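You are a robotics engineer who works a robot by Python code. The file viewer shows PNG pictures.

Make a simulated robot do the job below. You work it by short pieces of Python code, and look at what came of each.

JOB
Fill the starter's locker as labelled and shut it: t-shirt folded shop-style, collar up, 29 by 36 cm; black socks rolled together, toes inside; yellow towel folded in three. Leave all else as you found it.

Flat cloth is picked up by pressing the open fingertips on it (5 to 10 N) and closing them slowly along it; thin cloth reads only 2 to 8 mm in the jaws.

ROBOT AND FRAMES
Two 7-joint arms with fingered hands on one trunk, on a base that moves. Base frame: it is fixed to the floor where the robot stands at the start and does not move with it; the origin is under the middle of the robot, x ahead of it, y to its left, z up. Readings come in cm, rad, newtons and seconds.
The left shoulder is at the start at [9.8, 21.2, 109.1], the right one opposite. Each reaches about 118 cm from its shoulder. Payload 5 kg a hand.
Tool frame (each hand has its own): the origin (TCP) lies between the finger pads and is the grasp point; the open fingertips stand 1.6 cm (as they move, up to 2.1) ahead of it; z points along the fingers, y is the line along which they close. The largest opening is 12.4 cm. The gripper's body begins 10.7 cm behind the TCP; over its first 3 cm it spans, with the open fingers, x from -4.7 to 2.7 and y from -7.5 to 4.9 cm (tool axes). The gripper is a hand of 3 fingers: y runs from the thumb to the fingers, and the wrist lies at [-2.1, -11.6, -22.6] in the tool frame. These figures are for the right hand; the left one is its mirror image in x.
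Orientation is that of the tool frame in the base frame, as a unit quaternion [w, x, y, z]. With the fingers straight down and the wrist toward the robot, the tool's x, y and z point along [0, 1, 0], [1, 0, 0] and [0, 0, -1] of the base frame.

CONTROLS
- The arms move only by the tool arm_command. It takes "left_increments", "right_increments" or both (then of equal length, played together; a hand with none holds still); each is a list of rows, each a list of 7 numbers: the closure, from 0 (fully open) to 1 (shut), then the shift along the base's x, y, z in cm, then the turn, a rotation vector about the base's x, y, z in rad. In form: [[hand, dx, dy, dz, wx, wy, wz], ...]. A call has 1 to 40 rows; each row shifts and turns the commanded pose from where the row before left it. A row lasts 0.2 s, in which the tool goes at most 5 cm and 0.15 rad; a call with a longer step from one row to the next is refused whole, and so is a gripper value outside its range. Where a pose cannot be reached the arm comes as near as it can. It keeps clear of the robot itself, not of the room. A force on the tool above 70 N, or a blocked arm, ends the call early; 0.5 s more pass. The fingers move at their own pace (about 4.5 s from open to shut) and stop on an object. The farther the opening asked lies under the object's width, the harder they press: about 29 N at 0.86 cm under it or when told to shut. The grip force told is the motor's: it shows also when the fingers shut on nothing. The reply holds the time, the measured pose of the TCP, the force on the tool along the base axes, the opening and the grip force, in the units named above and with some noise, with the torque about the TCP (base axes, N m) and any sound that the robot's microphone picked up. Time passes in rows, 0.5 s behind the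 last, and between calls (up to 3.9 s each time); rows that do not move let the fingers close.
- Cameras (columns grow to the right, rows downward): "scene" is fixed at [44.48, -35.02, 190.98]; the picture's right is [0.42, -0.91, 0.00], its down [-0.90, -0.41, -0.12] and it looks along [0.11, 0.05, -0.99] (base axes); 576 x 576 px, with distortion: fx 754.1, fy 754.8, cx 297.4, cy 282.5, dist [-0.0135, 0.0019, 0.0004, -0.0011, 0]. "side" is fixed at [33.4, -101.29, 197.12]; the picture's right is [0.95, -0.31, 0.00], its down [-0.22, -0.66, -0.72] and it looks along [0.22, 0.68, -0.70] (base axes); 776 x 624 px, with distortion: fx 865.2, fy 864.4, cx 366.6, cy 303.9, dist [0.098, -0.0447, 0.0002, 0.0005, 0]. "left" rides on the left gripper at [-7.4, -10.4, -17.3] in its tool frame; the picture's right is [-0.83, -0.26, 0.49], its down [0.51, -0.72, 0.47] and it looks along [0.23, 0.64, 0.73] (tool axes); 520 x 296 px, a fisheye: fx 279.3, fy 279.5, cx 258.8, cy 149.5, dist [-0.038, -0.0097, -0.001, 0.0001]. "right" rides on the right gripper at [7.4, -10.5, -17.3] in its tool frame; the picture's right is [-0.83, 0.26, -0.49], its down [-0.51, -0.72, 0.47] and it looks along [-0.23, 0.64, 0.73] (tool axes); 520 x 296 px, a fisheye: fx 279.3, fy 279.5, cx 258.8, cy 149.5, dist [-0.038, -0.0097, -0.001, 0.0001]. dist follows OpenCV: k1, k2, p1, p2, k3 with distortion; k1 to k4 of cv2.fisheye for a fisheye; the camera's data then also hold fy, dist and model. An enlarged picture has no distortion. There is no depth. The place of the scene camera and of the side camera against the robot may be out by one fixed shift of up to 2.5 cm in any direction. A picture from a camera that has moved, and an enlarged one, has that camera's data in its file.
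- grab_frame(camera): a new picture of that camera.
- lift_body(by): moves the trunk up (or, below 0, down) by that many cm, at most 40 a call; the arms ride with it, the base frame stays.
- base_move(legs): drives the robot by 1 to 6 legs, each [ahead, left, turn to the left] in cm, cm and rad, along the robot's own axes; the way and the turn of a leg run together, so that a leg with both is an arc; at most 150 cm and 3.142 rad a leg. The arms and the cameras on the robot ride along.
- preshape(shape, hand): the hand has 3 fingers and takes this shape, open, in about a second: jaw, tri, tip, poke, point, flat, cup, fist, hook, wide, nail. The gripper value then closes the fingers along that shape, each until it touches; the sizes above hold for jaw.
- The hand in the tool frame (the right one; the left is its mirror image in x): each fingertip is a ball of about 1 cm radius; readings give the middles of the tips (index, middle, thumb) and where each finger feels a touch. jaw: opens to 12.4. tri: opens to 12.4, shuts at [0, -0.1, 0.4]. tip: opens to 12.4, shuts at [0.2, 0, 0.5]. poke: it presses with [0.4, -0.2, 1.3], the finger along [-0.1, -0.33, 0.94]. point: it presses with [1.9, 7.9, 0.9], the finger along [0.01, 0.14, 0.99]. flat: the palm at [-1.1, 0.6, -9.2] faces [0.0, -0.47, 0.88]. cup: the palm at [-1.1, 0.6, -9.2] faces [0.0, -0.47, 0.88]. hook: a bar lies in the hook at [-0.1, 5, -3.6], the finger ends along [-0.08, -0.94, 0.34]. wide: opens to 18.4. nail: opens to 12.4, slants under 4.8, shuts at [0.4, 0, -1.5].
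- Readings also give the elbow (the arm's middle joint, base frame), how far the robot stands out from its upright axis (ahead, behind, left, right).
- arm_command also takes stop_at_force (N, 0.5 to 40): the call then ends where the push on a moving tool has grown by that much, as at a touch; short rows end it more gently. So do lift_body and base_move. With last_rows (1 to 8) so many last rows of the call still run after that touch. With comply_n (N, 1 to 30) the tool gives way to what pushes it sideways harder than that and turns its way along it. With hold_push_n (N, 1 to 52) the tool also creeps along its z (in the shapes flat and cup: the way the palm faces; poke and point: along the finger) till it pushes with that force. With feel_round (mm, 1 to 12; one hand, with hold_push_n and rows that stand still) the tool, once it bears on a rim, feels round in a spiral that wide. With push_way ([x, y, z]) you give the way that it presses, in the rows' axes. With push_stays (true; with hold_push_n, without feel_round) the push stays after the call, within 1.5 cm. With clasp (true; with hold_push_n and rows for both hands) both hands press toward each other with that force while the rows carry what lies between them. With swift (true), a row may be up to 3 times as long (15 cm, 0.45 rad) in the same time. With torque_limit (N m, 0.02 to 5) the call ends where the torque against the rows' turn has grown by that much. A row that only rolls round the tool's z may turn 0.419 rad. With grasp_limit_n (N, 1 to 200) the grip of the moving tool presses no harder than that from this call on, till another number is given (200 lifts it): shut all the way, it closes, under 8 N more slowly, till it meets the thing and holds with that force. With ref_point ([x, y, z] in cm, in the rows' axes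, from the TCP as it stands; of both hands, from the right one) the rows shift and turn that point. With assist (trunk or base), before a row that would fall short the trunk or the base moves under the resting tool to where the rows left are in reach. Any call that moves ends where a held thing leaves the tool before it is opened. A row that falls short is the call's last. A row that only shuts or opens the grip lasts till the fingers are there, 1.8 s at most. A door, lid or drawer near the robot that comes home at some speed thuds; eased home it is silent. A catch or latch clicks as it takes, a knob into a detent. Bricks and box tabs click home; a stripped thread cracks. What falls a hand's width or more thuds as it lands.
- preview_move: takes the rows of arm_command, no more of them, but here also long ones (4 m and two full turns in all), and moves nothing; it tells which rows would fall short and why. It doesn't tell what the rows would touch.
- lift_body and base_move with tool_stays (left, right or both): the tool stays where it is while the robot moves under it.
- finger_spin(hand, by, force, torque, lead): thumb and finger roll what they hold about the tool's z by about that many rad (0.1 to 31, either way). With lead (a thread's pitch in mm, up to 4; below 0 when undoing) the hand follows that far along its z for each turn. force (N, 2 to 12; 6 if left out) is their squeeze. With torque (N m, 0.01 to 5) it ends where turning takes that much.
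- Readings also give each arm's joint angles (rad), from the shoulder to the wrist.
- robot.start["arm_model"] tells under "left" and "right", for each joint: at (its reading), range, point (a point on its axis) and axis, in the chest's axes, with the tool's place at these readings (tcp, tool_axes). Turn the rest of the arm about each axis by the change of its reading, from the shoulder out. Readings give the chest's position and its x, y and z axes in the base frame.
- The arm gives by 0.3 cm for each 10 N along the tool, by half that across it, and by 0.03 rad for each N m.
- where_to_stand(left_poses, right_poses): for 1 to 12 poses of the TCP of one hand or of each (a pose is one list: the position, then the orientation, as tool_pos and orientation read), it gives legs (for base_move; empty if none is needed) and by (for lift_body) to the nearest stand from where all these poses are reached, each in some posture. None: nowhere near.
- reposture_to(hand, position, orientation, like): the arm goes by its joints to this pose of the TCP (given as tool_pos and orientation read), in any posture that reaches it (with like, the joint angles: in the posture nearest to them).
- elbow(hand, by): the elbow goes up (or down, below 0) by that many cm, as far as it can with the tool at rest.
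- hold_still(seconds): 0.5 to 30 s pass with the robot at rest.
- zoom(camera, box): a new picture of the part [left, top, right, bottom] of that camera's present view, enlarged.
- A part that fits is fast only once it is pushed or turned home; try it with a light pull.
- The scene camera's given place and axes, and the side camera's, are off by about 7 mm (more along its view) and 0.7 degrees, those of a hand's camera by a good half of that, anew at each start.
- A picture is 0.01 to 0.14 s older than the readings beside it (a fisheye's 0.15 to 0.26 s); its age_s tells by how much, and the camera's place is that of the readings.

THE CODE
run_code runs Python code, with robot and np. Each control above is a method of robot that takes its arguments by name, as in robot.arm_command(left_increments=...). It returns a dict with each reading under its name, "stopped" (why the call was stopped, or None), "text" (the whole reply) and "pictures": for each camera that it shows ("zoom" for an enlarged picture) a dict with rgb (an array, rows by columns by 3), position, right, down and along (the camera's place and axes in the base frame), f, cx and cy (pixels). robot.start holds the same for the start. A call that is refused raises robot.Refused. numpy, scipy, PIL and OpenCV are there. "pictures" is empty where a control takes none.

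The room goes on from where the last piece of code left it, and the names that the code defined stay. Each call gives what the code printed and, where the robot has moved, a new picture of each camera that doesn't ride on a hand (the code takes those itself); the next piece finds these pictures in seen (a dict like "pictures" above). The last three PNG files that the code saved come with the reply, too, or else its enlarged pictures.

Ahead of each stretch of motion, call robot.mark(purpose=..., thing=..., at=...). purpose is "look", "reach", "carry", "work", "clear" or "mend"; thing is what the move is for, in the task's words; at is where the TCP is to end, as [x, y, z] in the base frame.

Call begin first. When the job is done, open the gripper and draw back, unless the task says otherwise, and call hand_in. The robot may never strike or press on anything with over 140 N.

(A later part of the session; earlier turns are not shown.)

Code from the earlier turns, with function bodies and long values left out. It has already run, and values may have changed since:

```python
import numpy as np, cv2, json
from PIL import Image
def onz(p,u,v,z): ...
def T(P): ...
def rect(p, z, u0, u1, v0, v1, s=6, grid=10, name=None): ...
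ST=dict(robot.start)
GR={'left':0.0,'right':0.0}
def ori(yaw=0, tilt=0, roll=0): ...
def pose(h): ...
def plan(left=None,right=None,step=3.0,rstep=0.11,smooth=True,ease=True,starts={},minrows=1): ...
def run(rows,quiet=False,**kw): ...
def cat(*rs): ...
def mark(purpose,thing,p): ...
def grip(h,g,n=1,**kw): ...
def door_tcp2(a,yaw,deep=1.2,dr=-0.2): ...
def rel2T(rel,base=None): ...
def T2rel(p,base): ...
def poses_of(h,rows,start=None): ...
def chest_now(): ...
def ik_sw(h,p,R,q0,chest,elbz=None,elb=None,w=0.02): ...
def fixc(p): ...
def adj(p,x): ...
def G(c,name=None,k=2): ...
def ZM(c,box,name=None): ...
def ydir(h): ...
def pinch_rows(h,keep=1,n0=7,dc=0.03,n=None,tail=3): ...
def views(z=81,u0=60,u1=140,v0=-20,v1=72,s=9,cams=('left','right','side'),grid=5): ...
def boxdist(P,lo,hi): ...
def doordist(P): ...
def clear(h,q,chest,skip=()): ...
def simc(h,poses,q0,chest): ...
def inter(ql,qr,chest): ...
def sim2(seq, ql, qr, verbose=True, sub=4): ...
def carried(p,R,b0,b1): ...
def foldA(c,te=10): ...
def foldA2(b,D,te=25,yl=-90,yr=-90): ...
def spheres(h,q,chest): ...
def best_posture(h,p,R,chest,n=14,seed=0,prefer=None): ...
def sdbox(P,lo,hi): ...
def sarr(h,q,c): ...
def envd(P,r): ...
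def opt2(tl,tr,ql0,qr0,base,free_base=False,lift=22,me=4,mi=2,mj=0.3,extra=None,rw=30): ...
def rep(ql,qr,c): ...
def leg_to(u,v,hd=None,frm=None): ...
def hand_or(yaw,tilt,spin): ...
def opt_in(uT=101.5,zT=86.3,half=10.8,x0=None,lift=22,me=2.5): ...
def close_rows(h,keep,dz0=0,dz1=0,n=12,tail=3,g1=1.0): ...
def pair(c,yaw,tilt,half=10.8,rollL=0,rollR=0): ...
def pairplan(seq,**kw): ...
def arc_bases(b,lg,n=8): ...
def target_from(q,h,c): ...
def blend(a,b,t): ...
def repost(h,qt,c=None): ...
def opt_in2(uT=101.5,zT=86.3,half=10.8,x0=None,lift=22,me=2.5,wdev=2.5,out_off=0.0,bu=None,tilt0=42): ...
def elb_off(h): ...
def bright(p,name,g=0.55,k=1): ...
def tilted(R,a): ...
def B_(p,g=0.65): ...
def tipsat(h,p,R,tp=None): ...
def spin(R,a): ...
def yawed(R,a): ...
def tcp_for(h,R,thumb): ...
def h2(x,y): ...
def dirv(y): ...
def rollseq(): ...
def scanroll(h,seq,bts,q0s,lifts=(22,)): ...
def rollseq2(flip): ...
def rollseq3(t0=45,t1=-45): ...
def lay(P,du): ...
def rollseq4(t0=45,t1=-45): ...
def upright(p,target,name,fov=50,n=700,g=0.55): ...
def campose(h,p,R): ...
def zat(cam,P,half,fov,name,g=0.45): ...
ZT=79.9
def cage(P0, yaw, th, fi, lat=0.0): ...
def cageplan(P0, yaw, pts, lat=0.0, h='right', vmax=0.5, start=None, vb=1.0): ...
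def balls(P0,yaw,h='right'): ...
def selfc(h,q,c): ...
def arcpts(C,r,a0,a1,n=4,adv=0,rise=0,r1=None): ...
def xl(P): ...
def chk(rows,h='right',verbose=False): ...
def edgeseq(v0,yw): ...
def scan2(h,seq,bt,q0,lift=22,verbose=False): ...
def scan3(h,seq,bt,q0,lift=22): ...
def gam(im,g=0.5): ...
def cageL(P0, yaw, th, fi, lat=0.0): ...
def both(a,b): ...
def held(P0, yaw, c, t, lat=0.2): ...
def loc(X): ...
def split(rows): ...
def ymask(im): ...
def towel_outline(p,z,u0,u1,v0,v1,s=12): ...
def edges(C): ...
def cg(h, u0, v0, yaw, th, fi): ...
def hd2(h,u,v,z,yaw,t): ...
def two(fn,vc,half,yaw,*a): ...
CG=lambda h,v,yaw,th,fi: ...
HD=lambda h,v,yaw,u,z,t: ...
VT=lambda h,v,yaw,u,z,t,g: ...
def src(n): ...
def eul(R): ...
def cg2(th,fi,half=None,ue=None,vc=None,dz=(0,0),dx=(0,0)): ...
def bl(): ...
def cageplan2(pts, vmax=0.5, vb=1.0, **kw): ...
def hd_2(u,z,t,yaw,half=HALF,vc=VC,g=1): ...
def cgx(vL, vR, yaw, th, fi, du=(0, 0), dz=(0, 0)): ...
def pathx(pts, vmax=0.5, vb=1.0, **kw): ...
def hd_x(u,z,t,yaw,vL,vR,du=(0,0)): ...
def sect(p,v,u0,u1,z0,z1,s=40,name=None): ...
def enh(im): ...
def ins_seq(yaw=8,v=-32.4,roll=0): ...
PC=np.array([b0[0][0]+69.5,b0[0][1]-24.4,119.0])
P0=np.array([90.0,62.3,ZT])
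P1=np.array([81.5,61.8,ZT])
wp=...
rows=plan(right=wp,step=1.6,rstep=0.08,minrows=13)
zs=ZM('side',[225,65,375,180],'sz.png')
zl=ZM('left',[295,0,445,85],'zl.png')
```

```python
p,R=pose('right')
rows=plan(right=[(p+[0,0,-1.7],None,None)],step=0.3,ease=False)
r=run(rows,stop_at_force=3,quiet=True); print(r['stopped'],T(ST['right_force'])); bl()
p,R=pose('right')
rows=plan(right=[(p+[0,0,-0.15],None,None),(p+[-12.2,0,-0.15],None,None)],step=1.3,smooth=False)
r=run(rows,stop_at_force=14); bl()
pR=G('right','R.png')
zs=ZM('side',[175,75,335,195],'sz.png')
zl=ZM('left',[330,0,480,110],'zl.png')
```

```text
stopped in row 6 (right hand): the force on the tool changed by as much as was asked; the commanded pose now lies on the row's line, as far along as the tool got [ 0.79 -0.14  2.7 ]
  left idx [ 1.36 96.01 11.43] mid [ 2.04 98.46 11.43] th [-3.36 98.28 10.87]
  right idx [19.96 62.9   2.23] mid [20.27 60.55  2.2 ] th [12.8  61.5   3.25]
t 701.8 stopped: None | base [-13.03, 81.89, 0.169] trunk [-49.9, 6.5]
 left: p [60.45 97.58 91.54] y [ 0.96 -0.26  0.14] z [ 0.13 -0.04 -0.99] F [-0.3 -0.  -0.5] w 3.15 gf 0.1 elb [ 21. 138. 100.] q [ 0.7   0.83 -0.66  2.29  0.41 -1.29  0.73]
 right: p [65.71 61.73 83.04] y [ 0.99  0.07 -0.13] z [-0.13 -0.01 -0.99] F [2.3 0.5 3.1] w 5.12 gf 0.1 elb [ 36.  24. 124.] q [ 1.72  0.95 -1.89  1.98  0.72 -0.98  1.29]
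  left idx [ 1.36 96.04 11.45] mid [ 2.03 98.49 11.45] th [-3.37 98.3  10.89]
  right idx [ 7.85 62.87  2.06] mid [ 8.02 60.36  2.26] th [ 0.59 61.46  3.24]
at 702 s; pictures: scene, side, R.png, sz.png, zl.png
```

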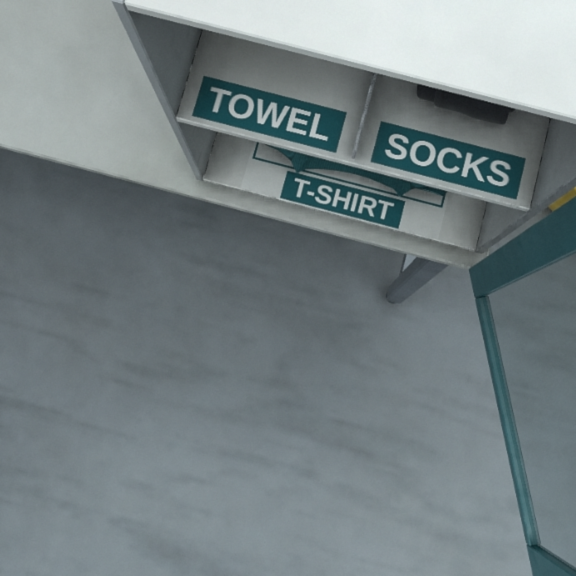

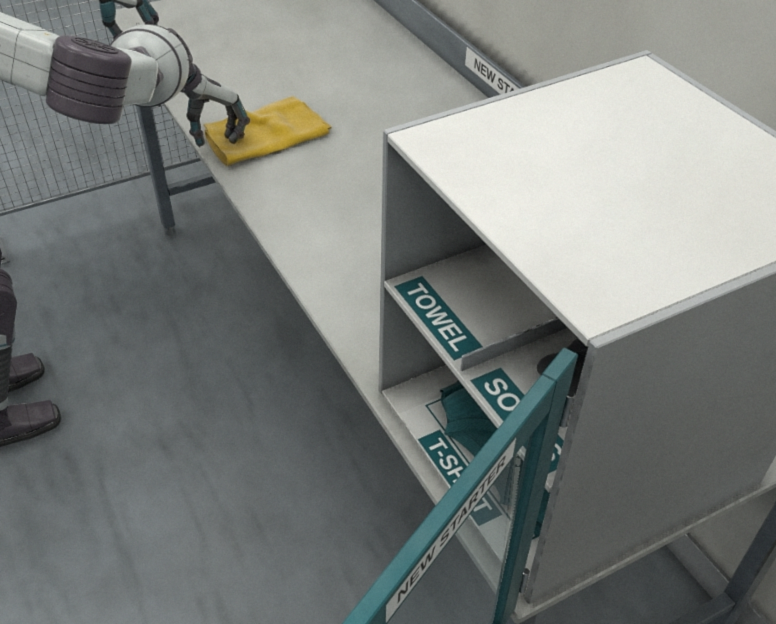

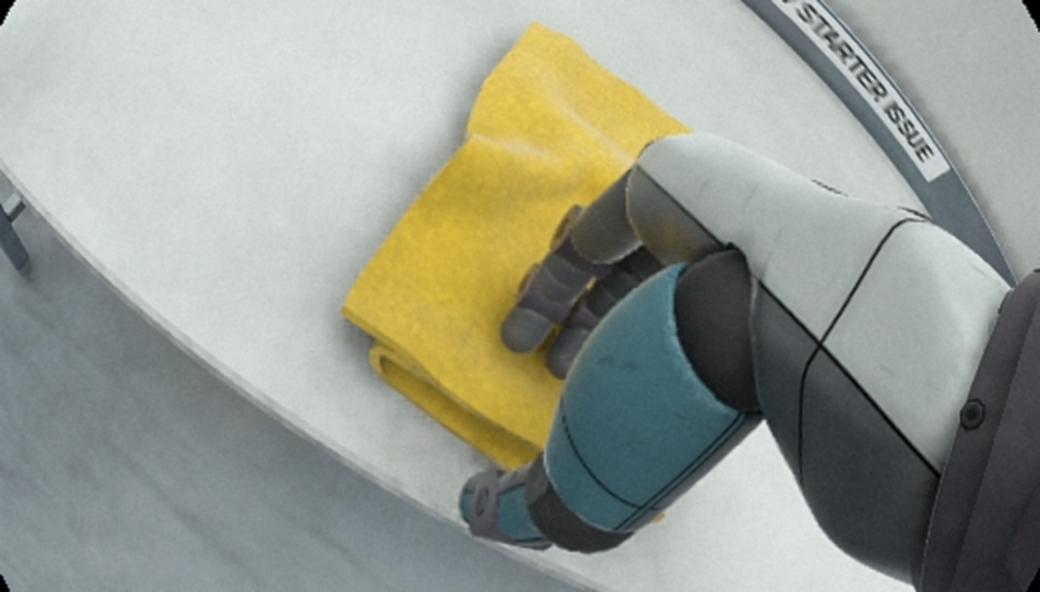

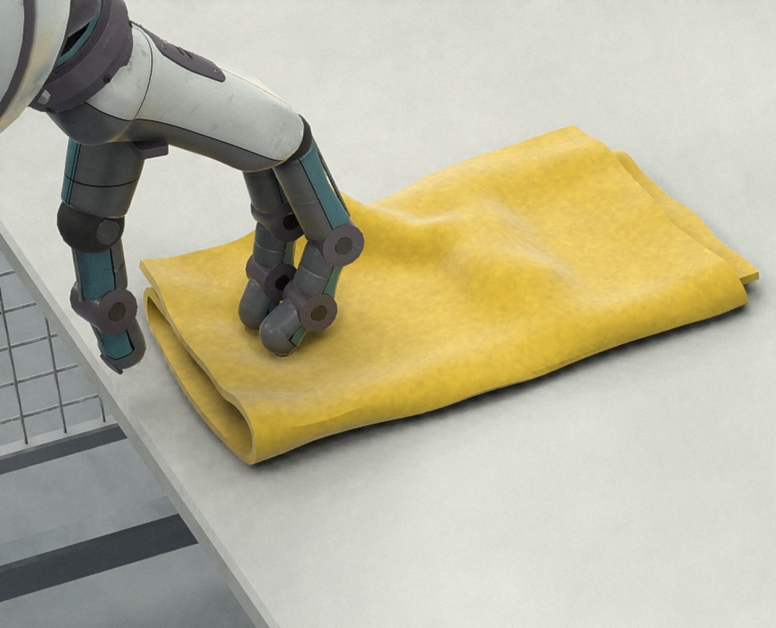

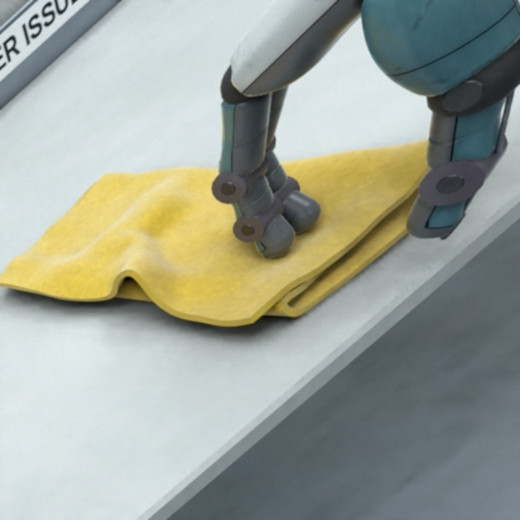

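```python
pL=G('left')
ims=[rect(p,81.6,58,98,46,78,s=16,grid=5) for p in(pL,pR,zs)]
Image.fromarray(np.hstack(ims)).save('r.png')
for nm,(x,y),zz in(('fold1 trailing',(290,317),80.2),('flap trail corner',(250,322),82),('flap edge mid',(105,298),82),('flap edge far',(2,283),81.8)):
    print(nm,T(onz(zl,x,y,zz)).round(1))
for nm,(x,y),zz in(('fold2 trailing',(253,463),80.2),('fold2 mid',(540,377),80.5),('fold2 lead',(746,303),80.5),('fold1 trailing',(145,300),81),('flap trail',(141,262),82),('inner lead right',(759,277),81.3),('flap lead',(575,126),82)):
    print(nm,(T(onz(zs,x,y,zz))-[0.7,1.2,0]).round(1))
z3=ZM('right',[160,140,290,250],'zr.png')
```

```text
fold1 trailing [65.1 66.9 80.2]
flap trail corner [65.4 69.7 82. ]
flap edge mid [76.4 70.3 82. ]
flap edge far [88.7 71.  81.8]
fold2 trailing [65.  53.6 80.2]
fold2 mid [79.8 53.3 80.5]
fold2 lead [91.4 54.4 80.5]
fold1 trailing [65.  67.9 81. ]
flap trail [65.6 69.7 82. ]
inner lead right [92.5 55.  81.3]
flap lead [89.9 71.2 82. ]
at 702 s; pictures: r.png, zr.png
```

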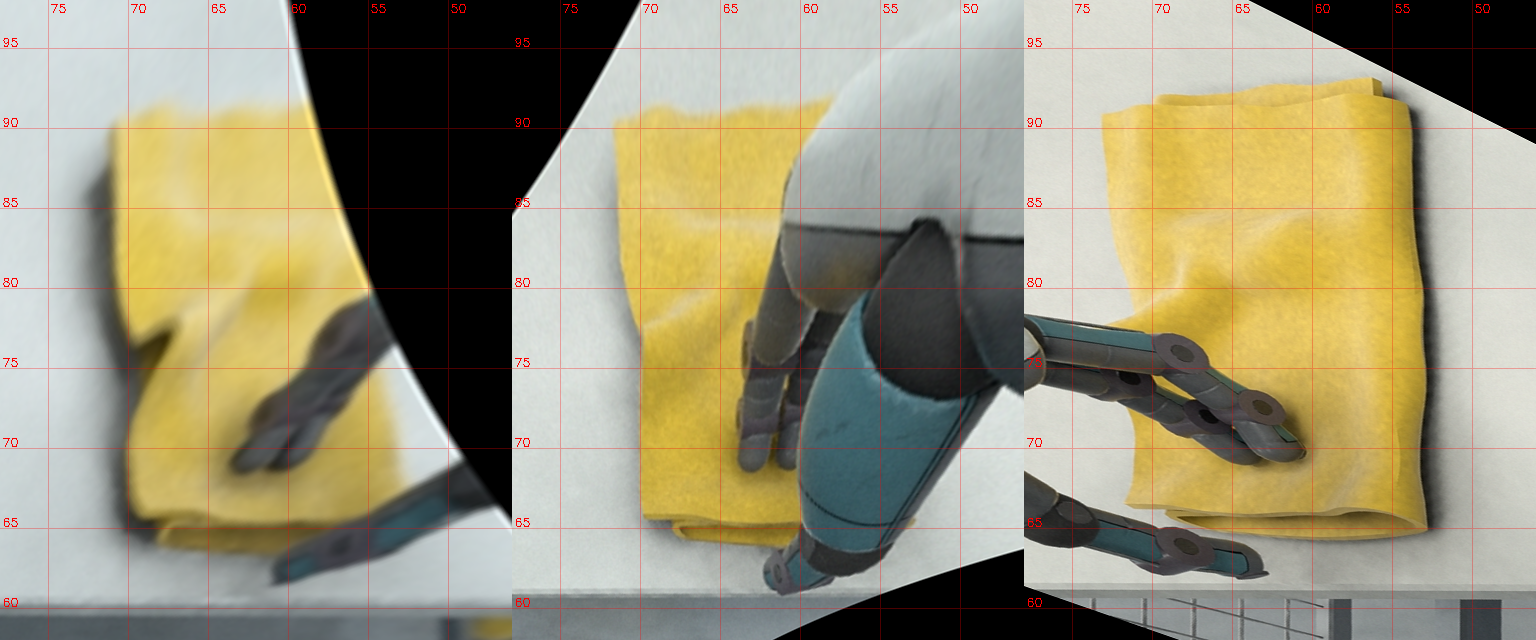

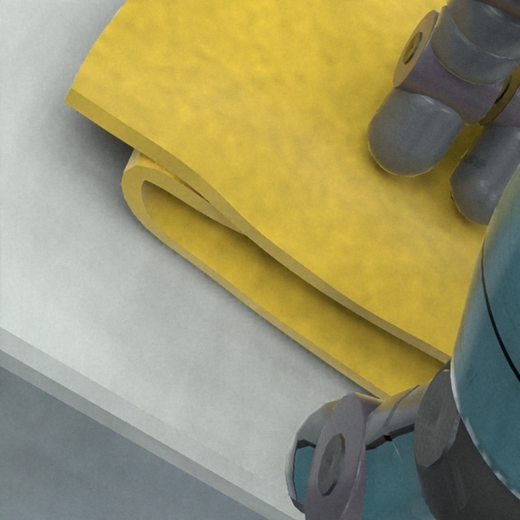

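```python
def nud(v,z,yaw=8.4,D=14.0): return cage(np.array([70.0,v,ZT]),yaw,(0,z),(D,z),0.2)
p,R=pose('right')
wp=[(p+[0.3,0.2,2.2],None,0.5),(np.array([72.0,69.5,86.3]),ori(8,-3),0.25),nud(72.6,4.3),nud(72.3,1.7)]
r1=plan(right=wp,step=1.5,rstep=0.08,minrows=16)
r2=plan(right=[nud(69.45,1.7)],starts={'right':nud(72.3,1.7)[:2]},step=0.5)
r2['right_increments']=[[wp[-1][2]]+x[1:] for x in r2['right_increments']]
rows=cat(r1,r2); chk(rows)
mark('mend','yellow towel',nud(69.45,1.7)[0])
r=run(r1,quiet=True); print(r['stopped']); bl()
pR=G('right','R0.png')
zl=ZM('left',[300,0,480,120],'zl.png')
```

```text
24 rows {'err': 0, 'inter': 13.4, 'env': 4.1, 'margin': 0.22, 'selfc': 7.9}
None
  left idx [ 1.4  96.02 11.47] mid [ 2.07 98.47 11.48] th [-3.33 98.28 10.91]
  right idx [21.81 75.1   1.32] mid [22.8  72.87  1.45] th [ 8.59 72.41  1.69]
at 706 s; pictures: scene, side, R0.png, zl.png
```

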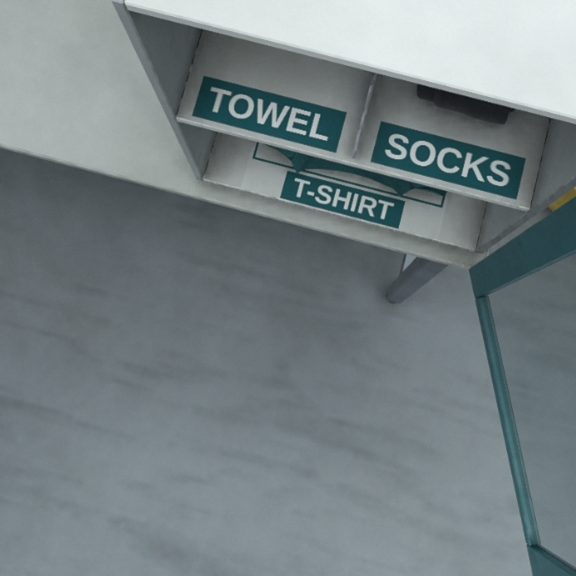

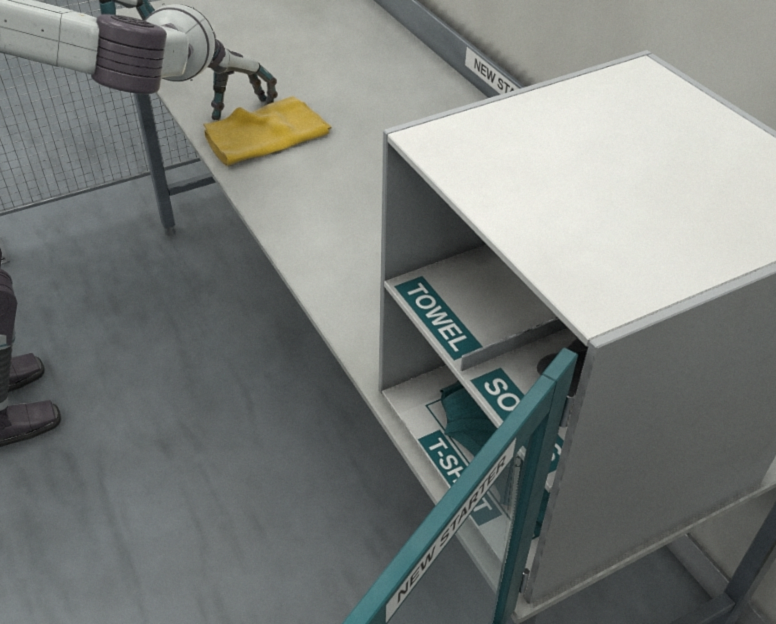

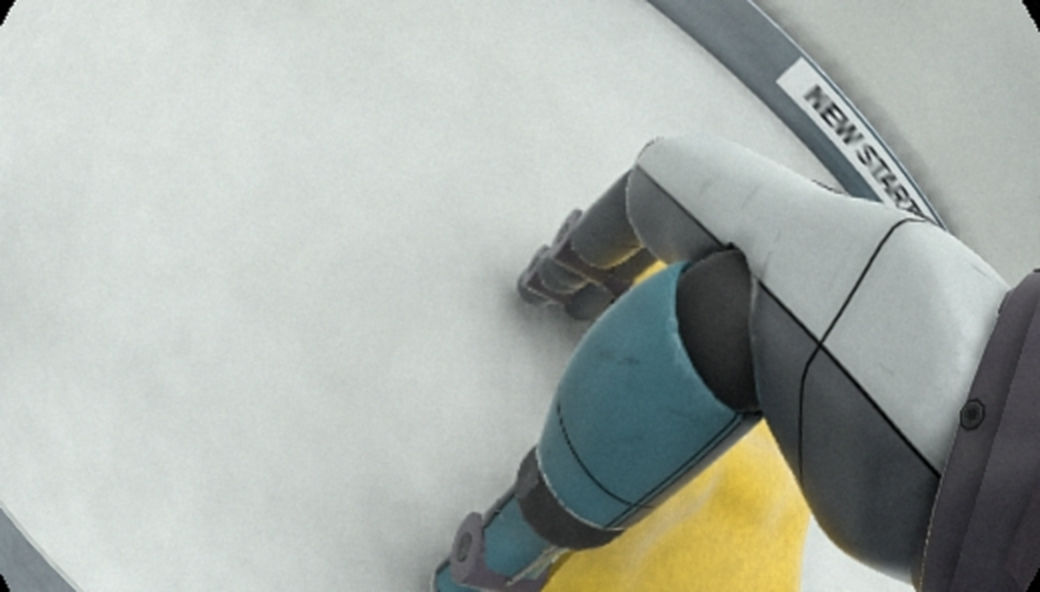

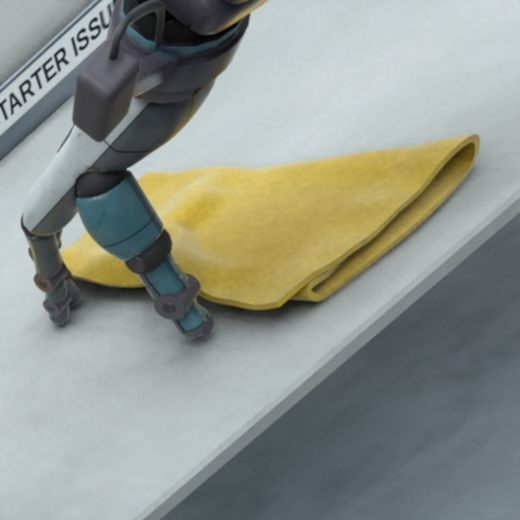

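```python
p,R=pose('right')
rows=plan(right=[(p+[0,-2.95,0.05],None,None)],step=0.5)
r=run(rows); bl()
zs=ZM('side',[175,75,335,195],'sz.png')
zl=ZM('left',[300,0,480,120],'zl.png')
pL=G('left')
ims=[rect(p,81.6,58,98,46,78,s=16,grid=5) for p in(pL,zs)]
Image.fromarray(np.hstack(ims)).save('r.png')
```

```text
t 707.4 stopped: None | base [-13.03, 81.89, 0.169] trunk [-49.9, 6.5]
 left: p [60.47 97.57 91.53] y [ 0.96 -0.26  0.14] z [ 0.13 -0.04 -0.99] F [-0.3 -0.  -0.5] w 3.15 gf 0.0 elb [ 22. 138. 100.] q [ 0.71  0.83 -0.65  2.29  0.41 -1.29  0.73]
 right: p [76.84 70.48 81.88] y [ 0.99  0.14 -0.01] z [-0.01  0.   -1.  ] F [0.6 0.7 0.3] w 11.78 gf 0.1 elb [ 43.  33. 122.] q [ 1.7   0.72 -1.85  1.72  0.67 -0.88  1.28]
  left idx [ 1.38 96.02 11.44] mid [ 2.05 98.47 11.44] th [-3.35 98.28 10.88]
  right idx [21.73 72.2   1.32] mid [22.72 69.97  1.45] th [ 8.51 69.51  1.69]
at 707 s; pictures: scene, side, sz.png, zl.png, r.png
```

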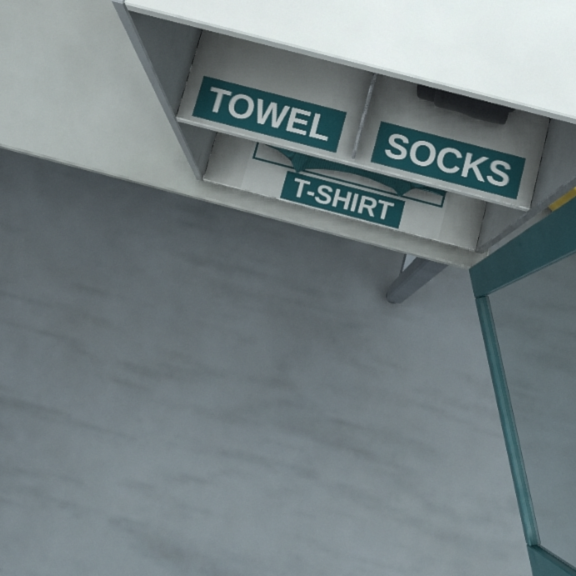

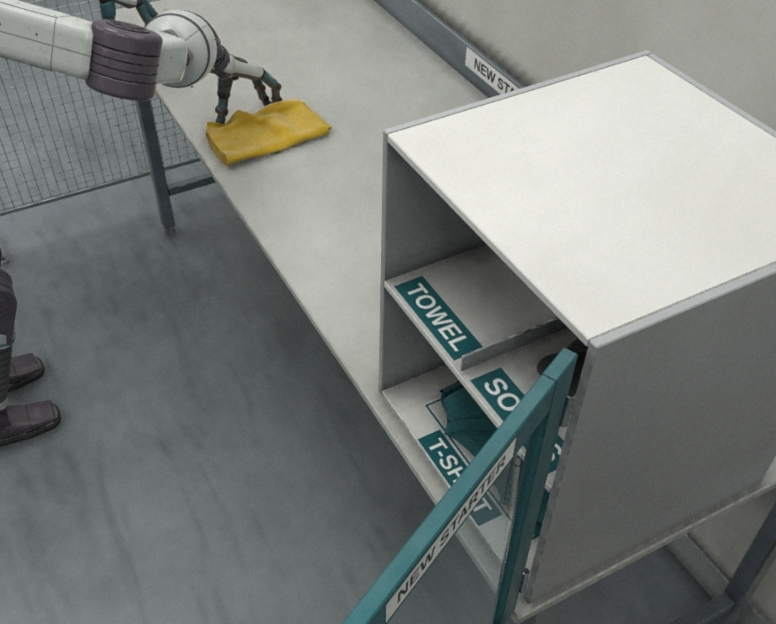

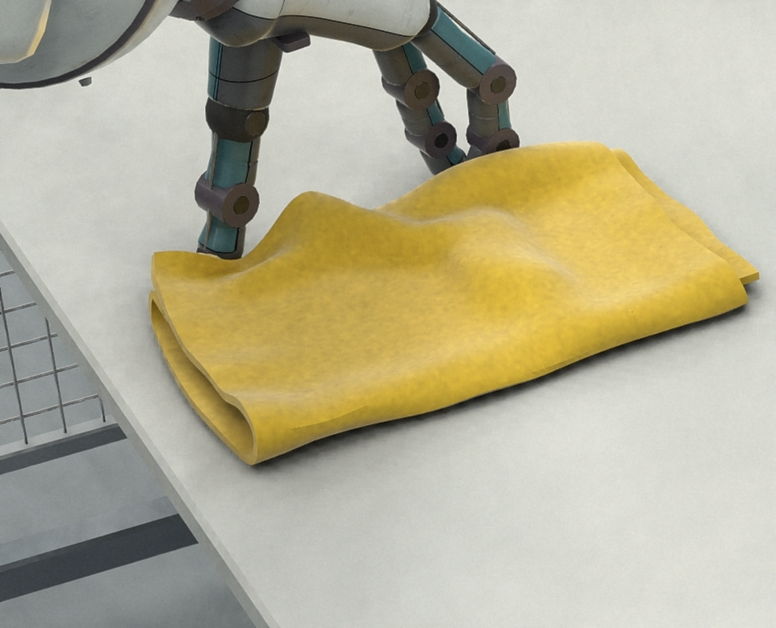

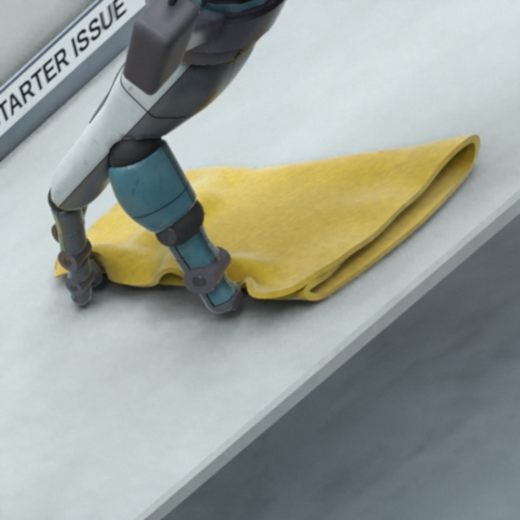

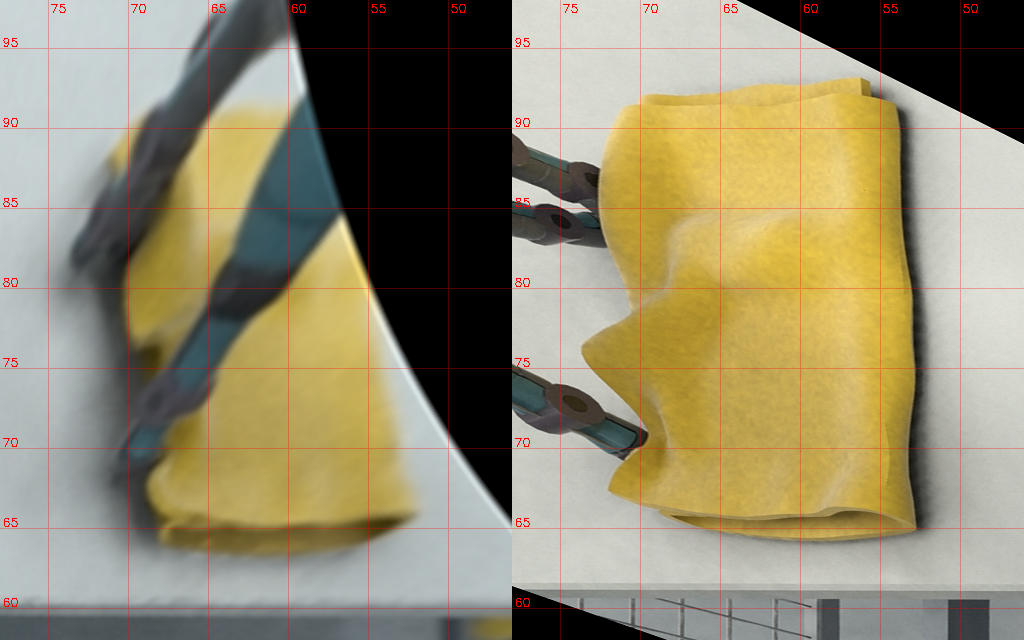

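```python
p,R=pose('right')
P1=np.array([71.0,61.0,ZT])
wp=[(p+[0,2.6,0.2],None,GR['right']),(p+[-1.0,2.2,4.6],ori(8,0),0.2),(np.array([70.5,65,86.6]),ori(5,0),0.42),cage(P1,3,(-7.6,3.6),(0,3.3),0.0)]
rows=plan(right=wp,step=1.5,rstep=0.08,minrows=16)
chk(rows)
mark('mend','yellow towel',wp[-1][0])
r=run(rows); bl()
pR=G('right','R.png')
zs=ZM('side',[175,75,335,195],'sz.png')
zl=ZM('left',[300,0,480,120],'zl.png')
```

```text
17 rows {'err': 0, 'inter': 13.9, 'env': 4.1, 'margin': 0.22, 'selfc': 7.9}
t 711.3 stopped: None | base [-13.03, 81.89, 0.169] trunk [-49.9, 6.5]
 left: p [60.48 97.58 91.53] y [ 0.96 -0.26  0.14] z [ 0.13 -0.04 -0.99] F [-0.2 -0.3 -0.5] w 3.15 gf 0.1 elb [ 22. 138. 100.] q [ 0.7   0.83 -0.66  2.29  0.41 -1.29  0.73]
 right: p [67.25 60.92 83.76] y [ 1.    0.05 -0.03] z [-0.03 -0.01 -1.  ] F [1.1 0.3 0.5] w 5.54 gf 0.1 elb [ 35.  24. 124.] q [ 1.71  0.98 -1.87  2.    0.6  -0.96  1.35]
  left idx [ 1.39 96.03 11.44] mid [ 2.06 98.48 11.44] th [-3.34 98.29 10.88]
  right idx [ 9.45 61.92  3.2 ] mid [ 9.71 59.64  3.3 ] th [ 1.95 60.66  3.62]
at 711 s; pictures: scene, side, R.png, sz.png, zl.png
```

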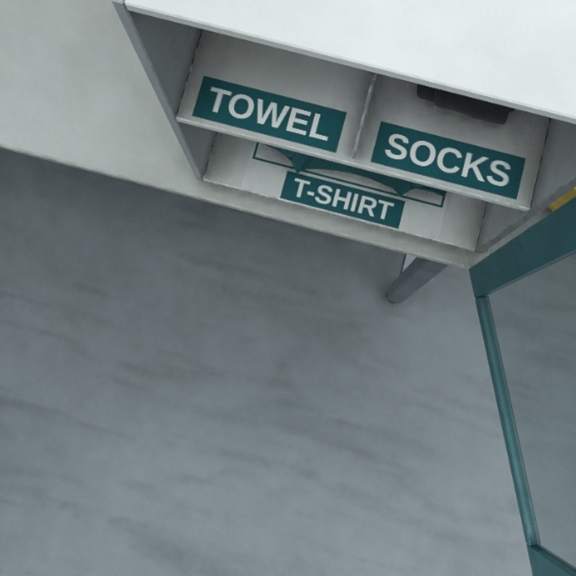

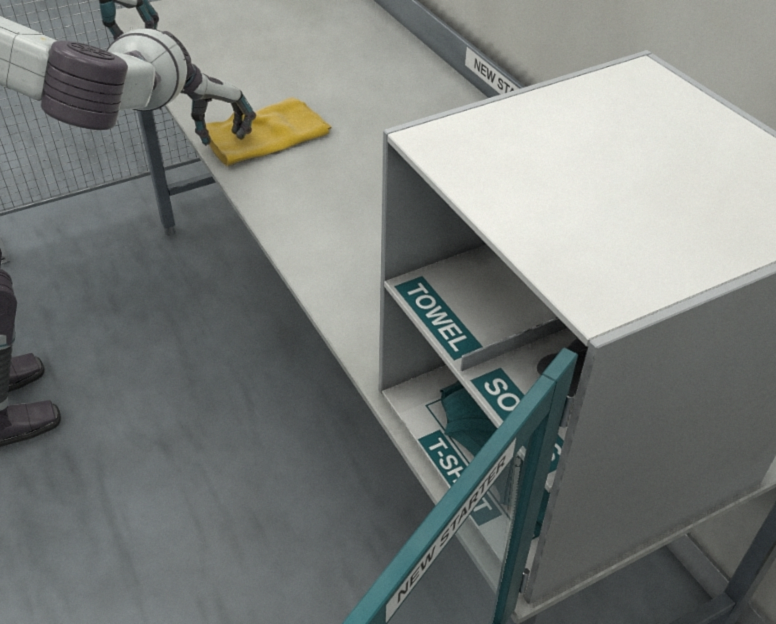

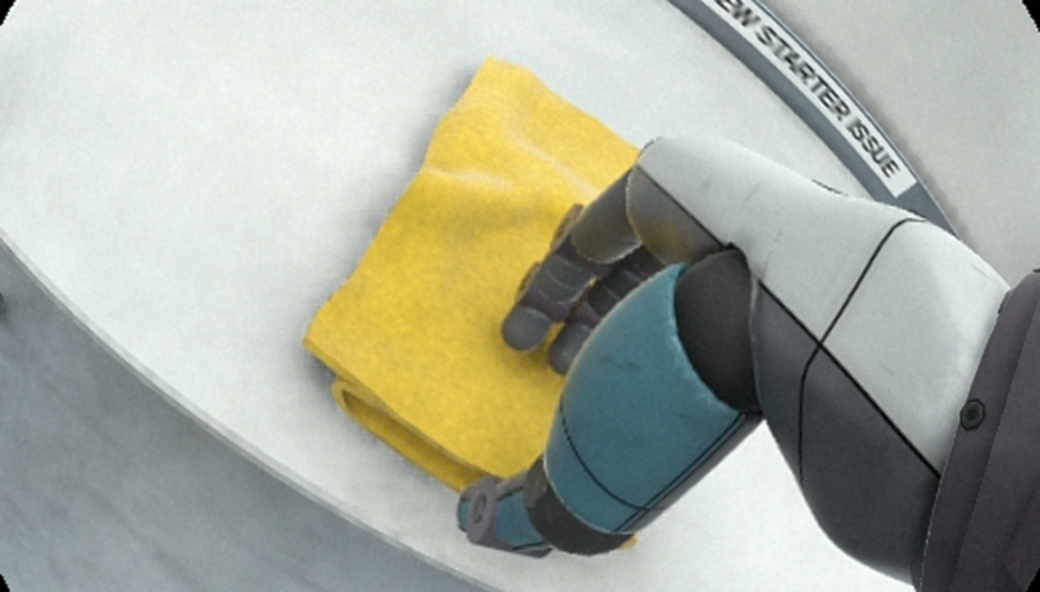

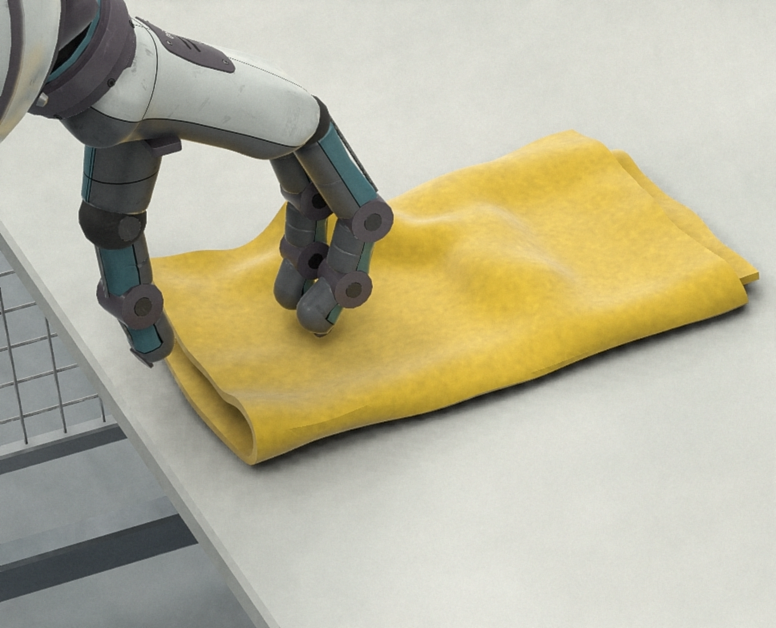

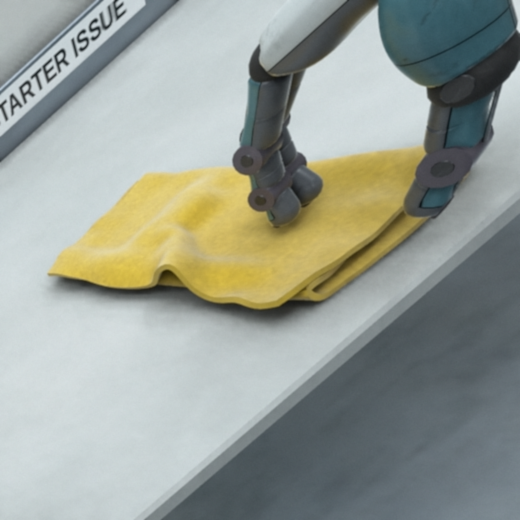

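```python
P2=np.array([61.3,60.6,ZT]); YC=2
pts=[((2.0,3.6),(9.6,3.25)),((2.0,2.7),(9.6,2.15)),((-2.1,2.0),(7.6,2.12)),((-2.1,-2.6),(6.9,2.1)),((-2.0,-3.0),(3.5,2.1)),((-1.8,-2.6),(1.7,2.1))]
rows=cageplan(P2,YC,pts,lat=0.0,vmax=0.5,vb=0.9)
chk(rows,verbose=True)
mark('reach','yellow towel',cage(P2,YC,*pts[-1],0.0)[0])
r=run(rows,stop_at_force=14); print(balls(P2,YC))
pR=G('right','R.png')
zs=ZM('side',[150,90,310,210],'sz.png')
zl=ZM('left',[340,0,520,130],'zl.png')
```

```text
23 rows {'err': 0, 'inter': 22.9, 'env': 4.1, 'margin': 0.22, 'selfc': 7.9}
   left [60.48 97.58 91.53] q [ 0.71  0.83 -0.66  2.29  0.41 -1.29  0.73] elb [ 22. 138. 100.] wr [ 46.9 103.5 112.2] m0.22 j4 {'fence': (4.1, 'elbow')}
   right [60.91 60.79 79.9 ] q [ 1.16  0.99 -1.88  2.   -1.05 -1.37  2.16] elb [ 26.  23. 110.] wr [36.  57.8 84.1] m0.51 j4 {}
   inter (32.6, 'cam', 'cam')
t 716.6 stopped: None | base [-13.03, 81.89, 0.169] trunk [-49.9, 6.5]
 left: p [60.48 97.57 91.56] y [ 0.96 -0.26  0.14] z [ 0.13 -0.04 -0.99] F [-0.1 -0.1 -0.5] w 3.15 gf 0.1 elb [ 22. 138. 100.] q [ 0.71  0.83 -0.66  2.29  0.41 -1.29  0.73]
 right: p [60.94 60.84 80.03] y [0.6  0.02 0.8 ] z [ 0.8   0.04 -0.6 ] F [1.9 0.9 6.1] w 3.74 gf 10.2 elb [ 26.  23. 110.] q [ 1.16  0.99 -1.88  2.   -1.04 -1.36  2.16]
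[[ 1.61 -1.05  1.95]
 [ 1.59  1.37  2.09]
 [-1.79 -0.34 -1.97]]
at 717 s; pictures: scene, side, R.png, sz.png, zl.png
```

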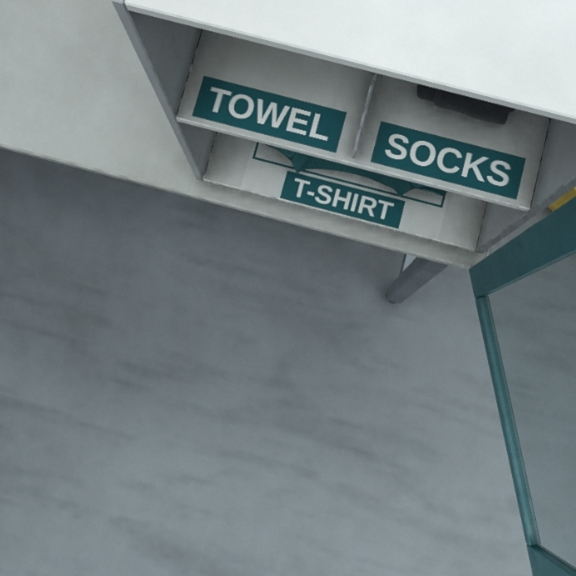

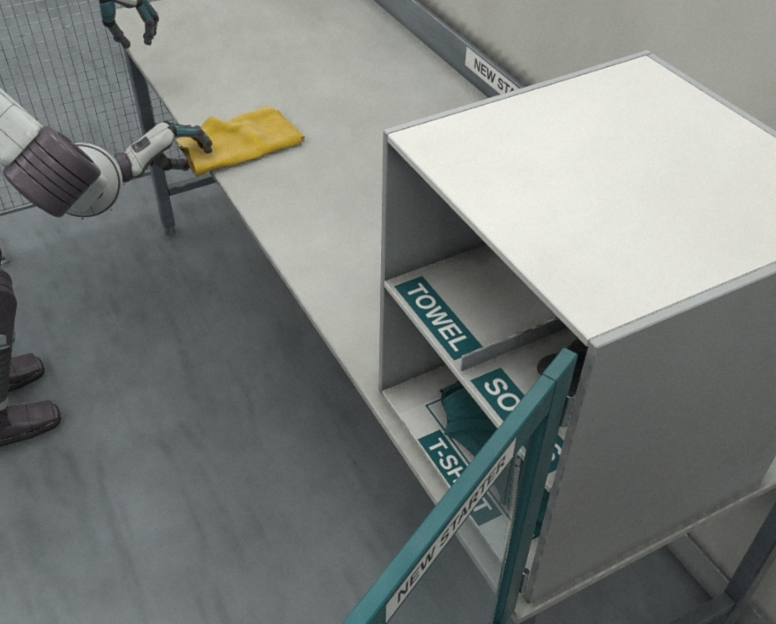

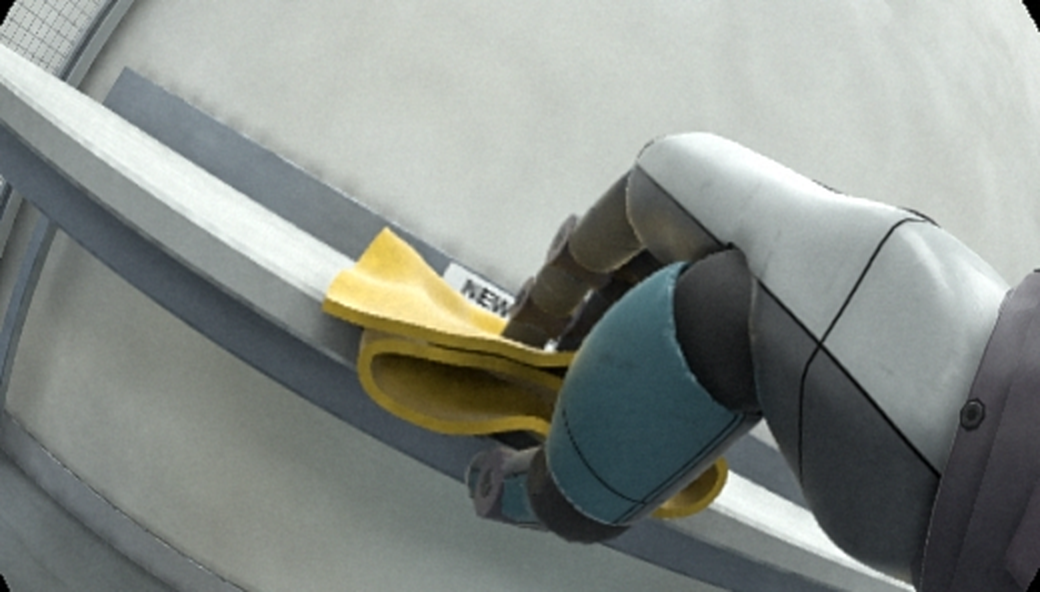

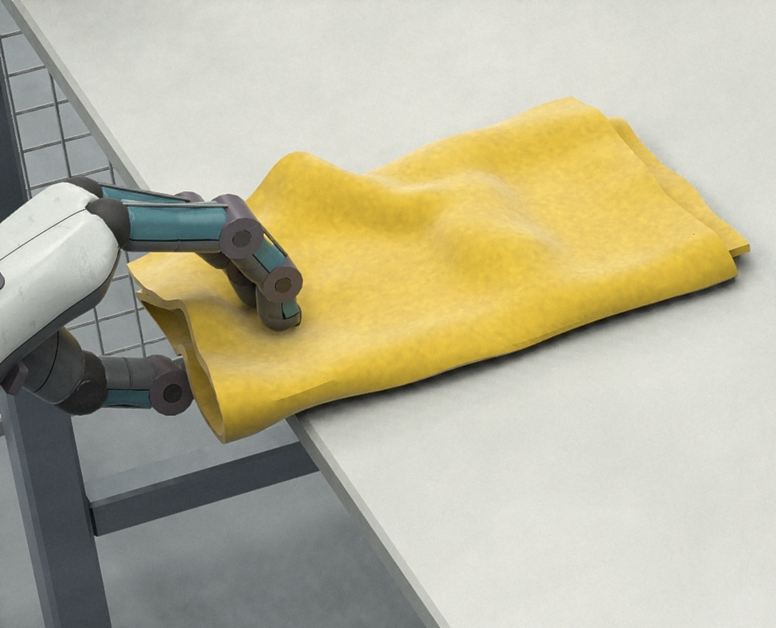

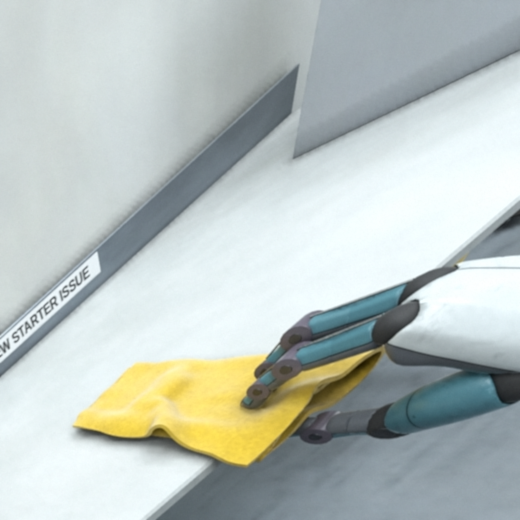

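```python
pts=[((-1.8,-2.4),(1.7,2.1)),((-1.7,-1.4),(0.8,2.15)),((-1.55,-0.45),(0.2,2.4))]
rows=cageplan(P2,YC,pts,lat=0.0,vmax=0.4,vb=0.5)
g=rows['right_increments'][-1][0]
rows['right_increments']+=[[min(1,g+0.04*k),0,0,0,0,0,0] for k in range(1,6)]+[[1,0,0,0,0,0,0]]
r=run(rows); print(balls(P2,YC)); print(ST['right_fingertips'])
pR=G('right','R.png')
zs=ZM('side',[150,90,310,210],'sz.png')
zl=ZM('left',[380,60,500,150],'zl.png')
```

```text
t 720.0 stopped: None | base [-13.03, 81.89, 0.169] trunk [-49.9, 6.5]
 left: p [60.47 97.57 91.53] y [ 0.96 -0.26  0.14] z [ 0.13 -0.04 -0.99] F [-0.3 -0.1 -0.5] w 3.15 gf 0.0 elb [ 22. 138. 100.] q [ 0.71  0.83 -0.66  2.29  0.41 -1.29  0.73]
 right: p [60.23 60.71 81.05] y [0.52 0.02 0.85] z [ 0.85  0.02 -0.52] F [0.8 0.6 4.1] w 1.54 gf 14.1 elb [ 26.  24. 110.] q [ 1.14  0.98 -1.89  1.99 -1.14 -1.44  2.18]
[[ 0.28 -1.06  2.35]
 [ 0.09  1.33  2.29]
 [-1.49 -0.22  0.21]]
[[0.91, 1.73, 0.52], [-1.48, 1.57, 0.4], [0.07, -1.02, 0.13]]
at 720 s; pictures: scene, side, R.png, sz.png, zl.png
```

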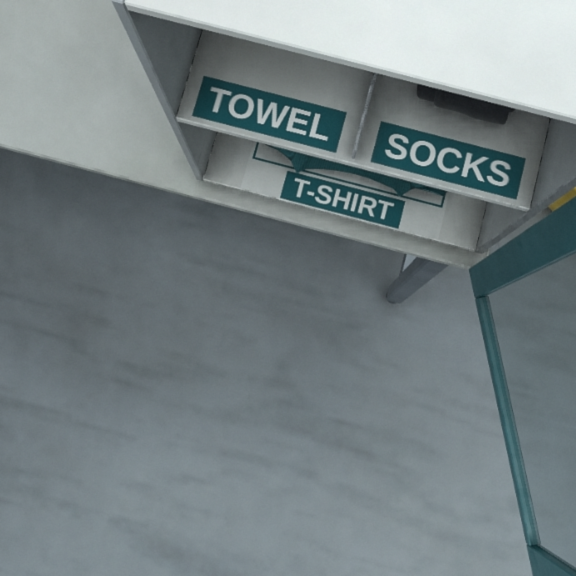

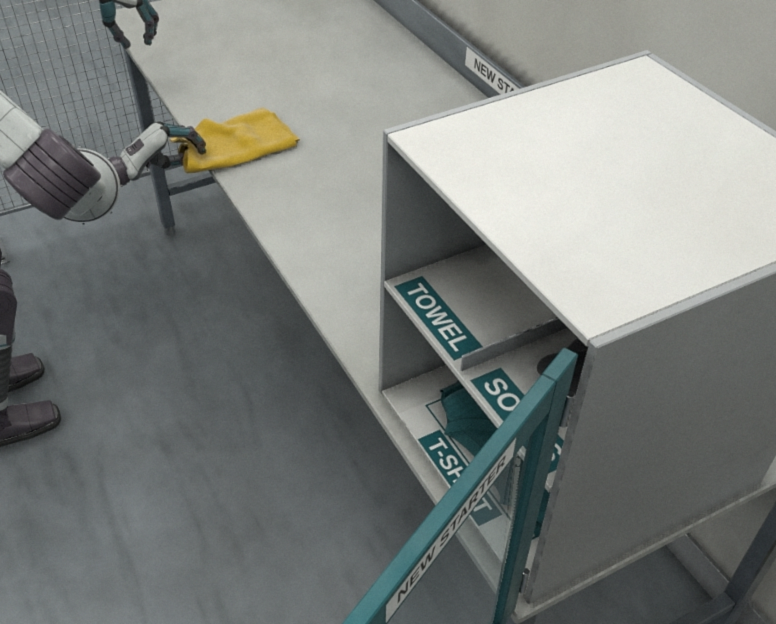

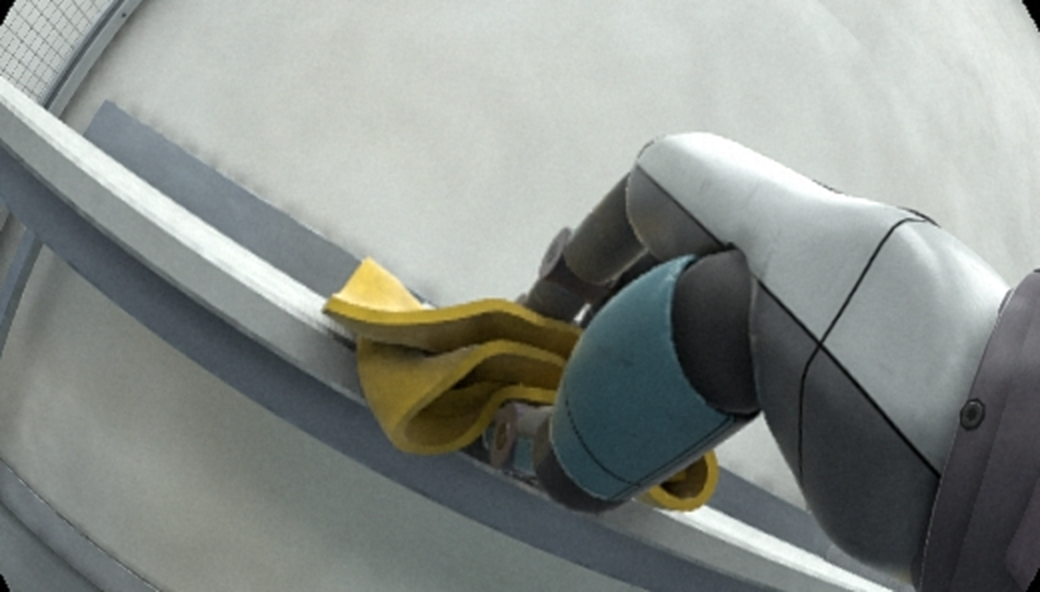

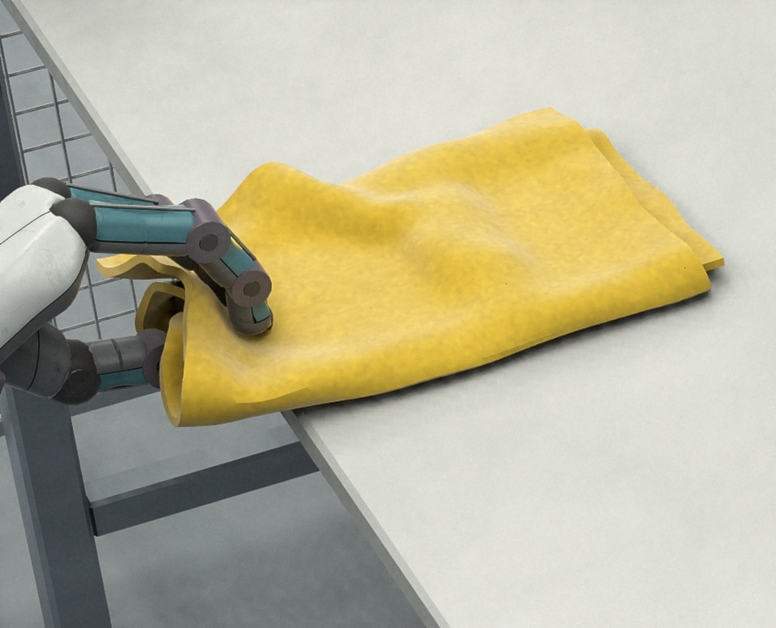

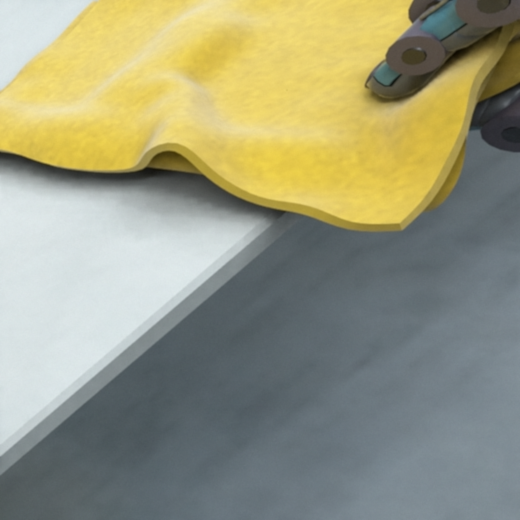

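```python
wp=[(np.array([60.6,60.7,85.0]),ori(2,54),None),(np.array([64.5,60.4,95.0]),ori(3,42),None),(np.array([70.0,59.6,106.0]),ori(5,33),None),(PC,ori(7,32),None)]
rows=plan(right=wp,step=1.8,rstep=0.08)
chk(rows)
mark('carry','yellow towel',np.array([88,-32.4,111.8]))
r=run(rows)
pR=G('right','R.png')
zs=ZM('side',[160,0,300,115],'sz.png')
```

```text
24 rows {'err': 0, 'inter': 22.5, 'env': 4.1, 'margin': 0.2, 'selfc': 7.9}
t 725.4 stopped: None | base [-13.03, 81.89, 0.169] trunk [-49.9, 6.5]
 left: p [60.48 97.57 91.54] y [ 0.96 -0.26  0.14] z [ 0.13 -0.04 -0.99] F [-0.2 -0.2 -0.5] w 3.15 gf 0.1 elb [ 22. 138. 100.] q [ 0.7   0.83 -0.66  2.29  0.41 -1.29  0.73]
 right: p [ 70.97  58.45 118.94] y [0.84 0.1  0.53] z [ 0.53  0.07 -0.85] F [0.4 0.6 0.8] w 1.44 gf 13.8 elb [ 24.  17. 132.] q [ 1.97  1.25 -1.62  2.31  0.47 -0.97  1.31]
at 726 s; pictures: scene, side, R.png, sz.png
```

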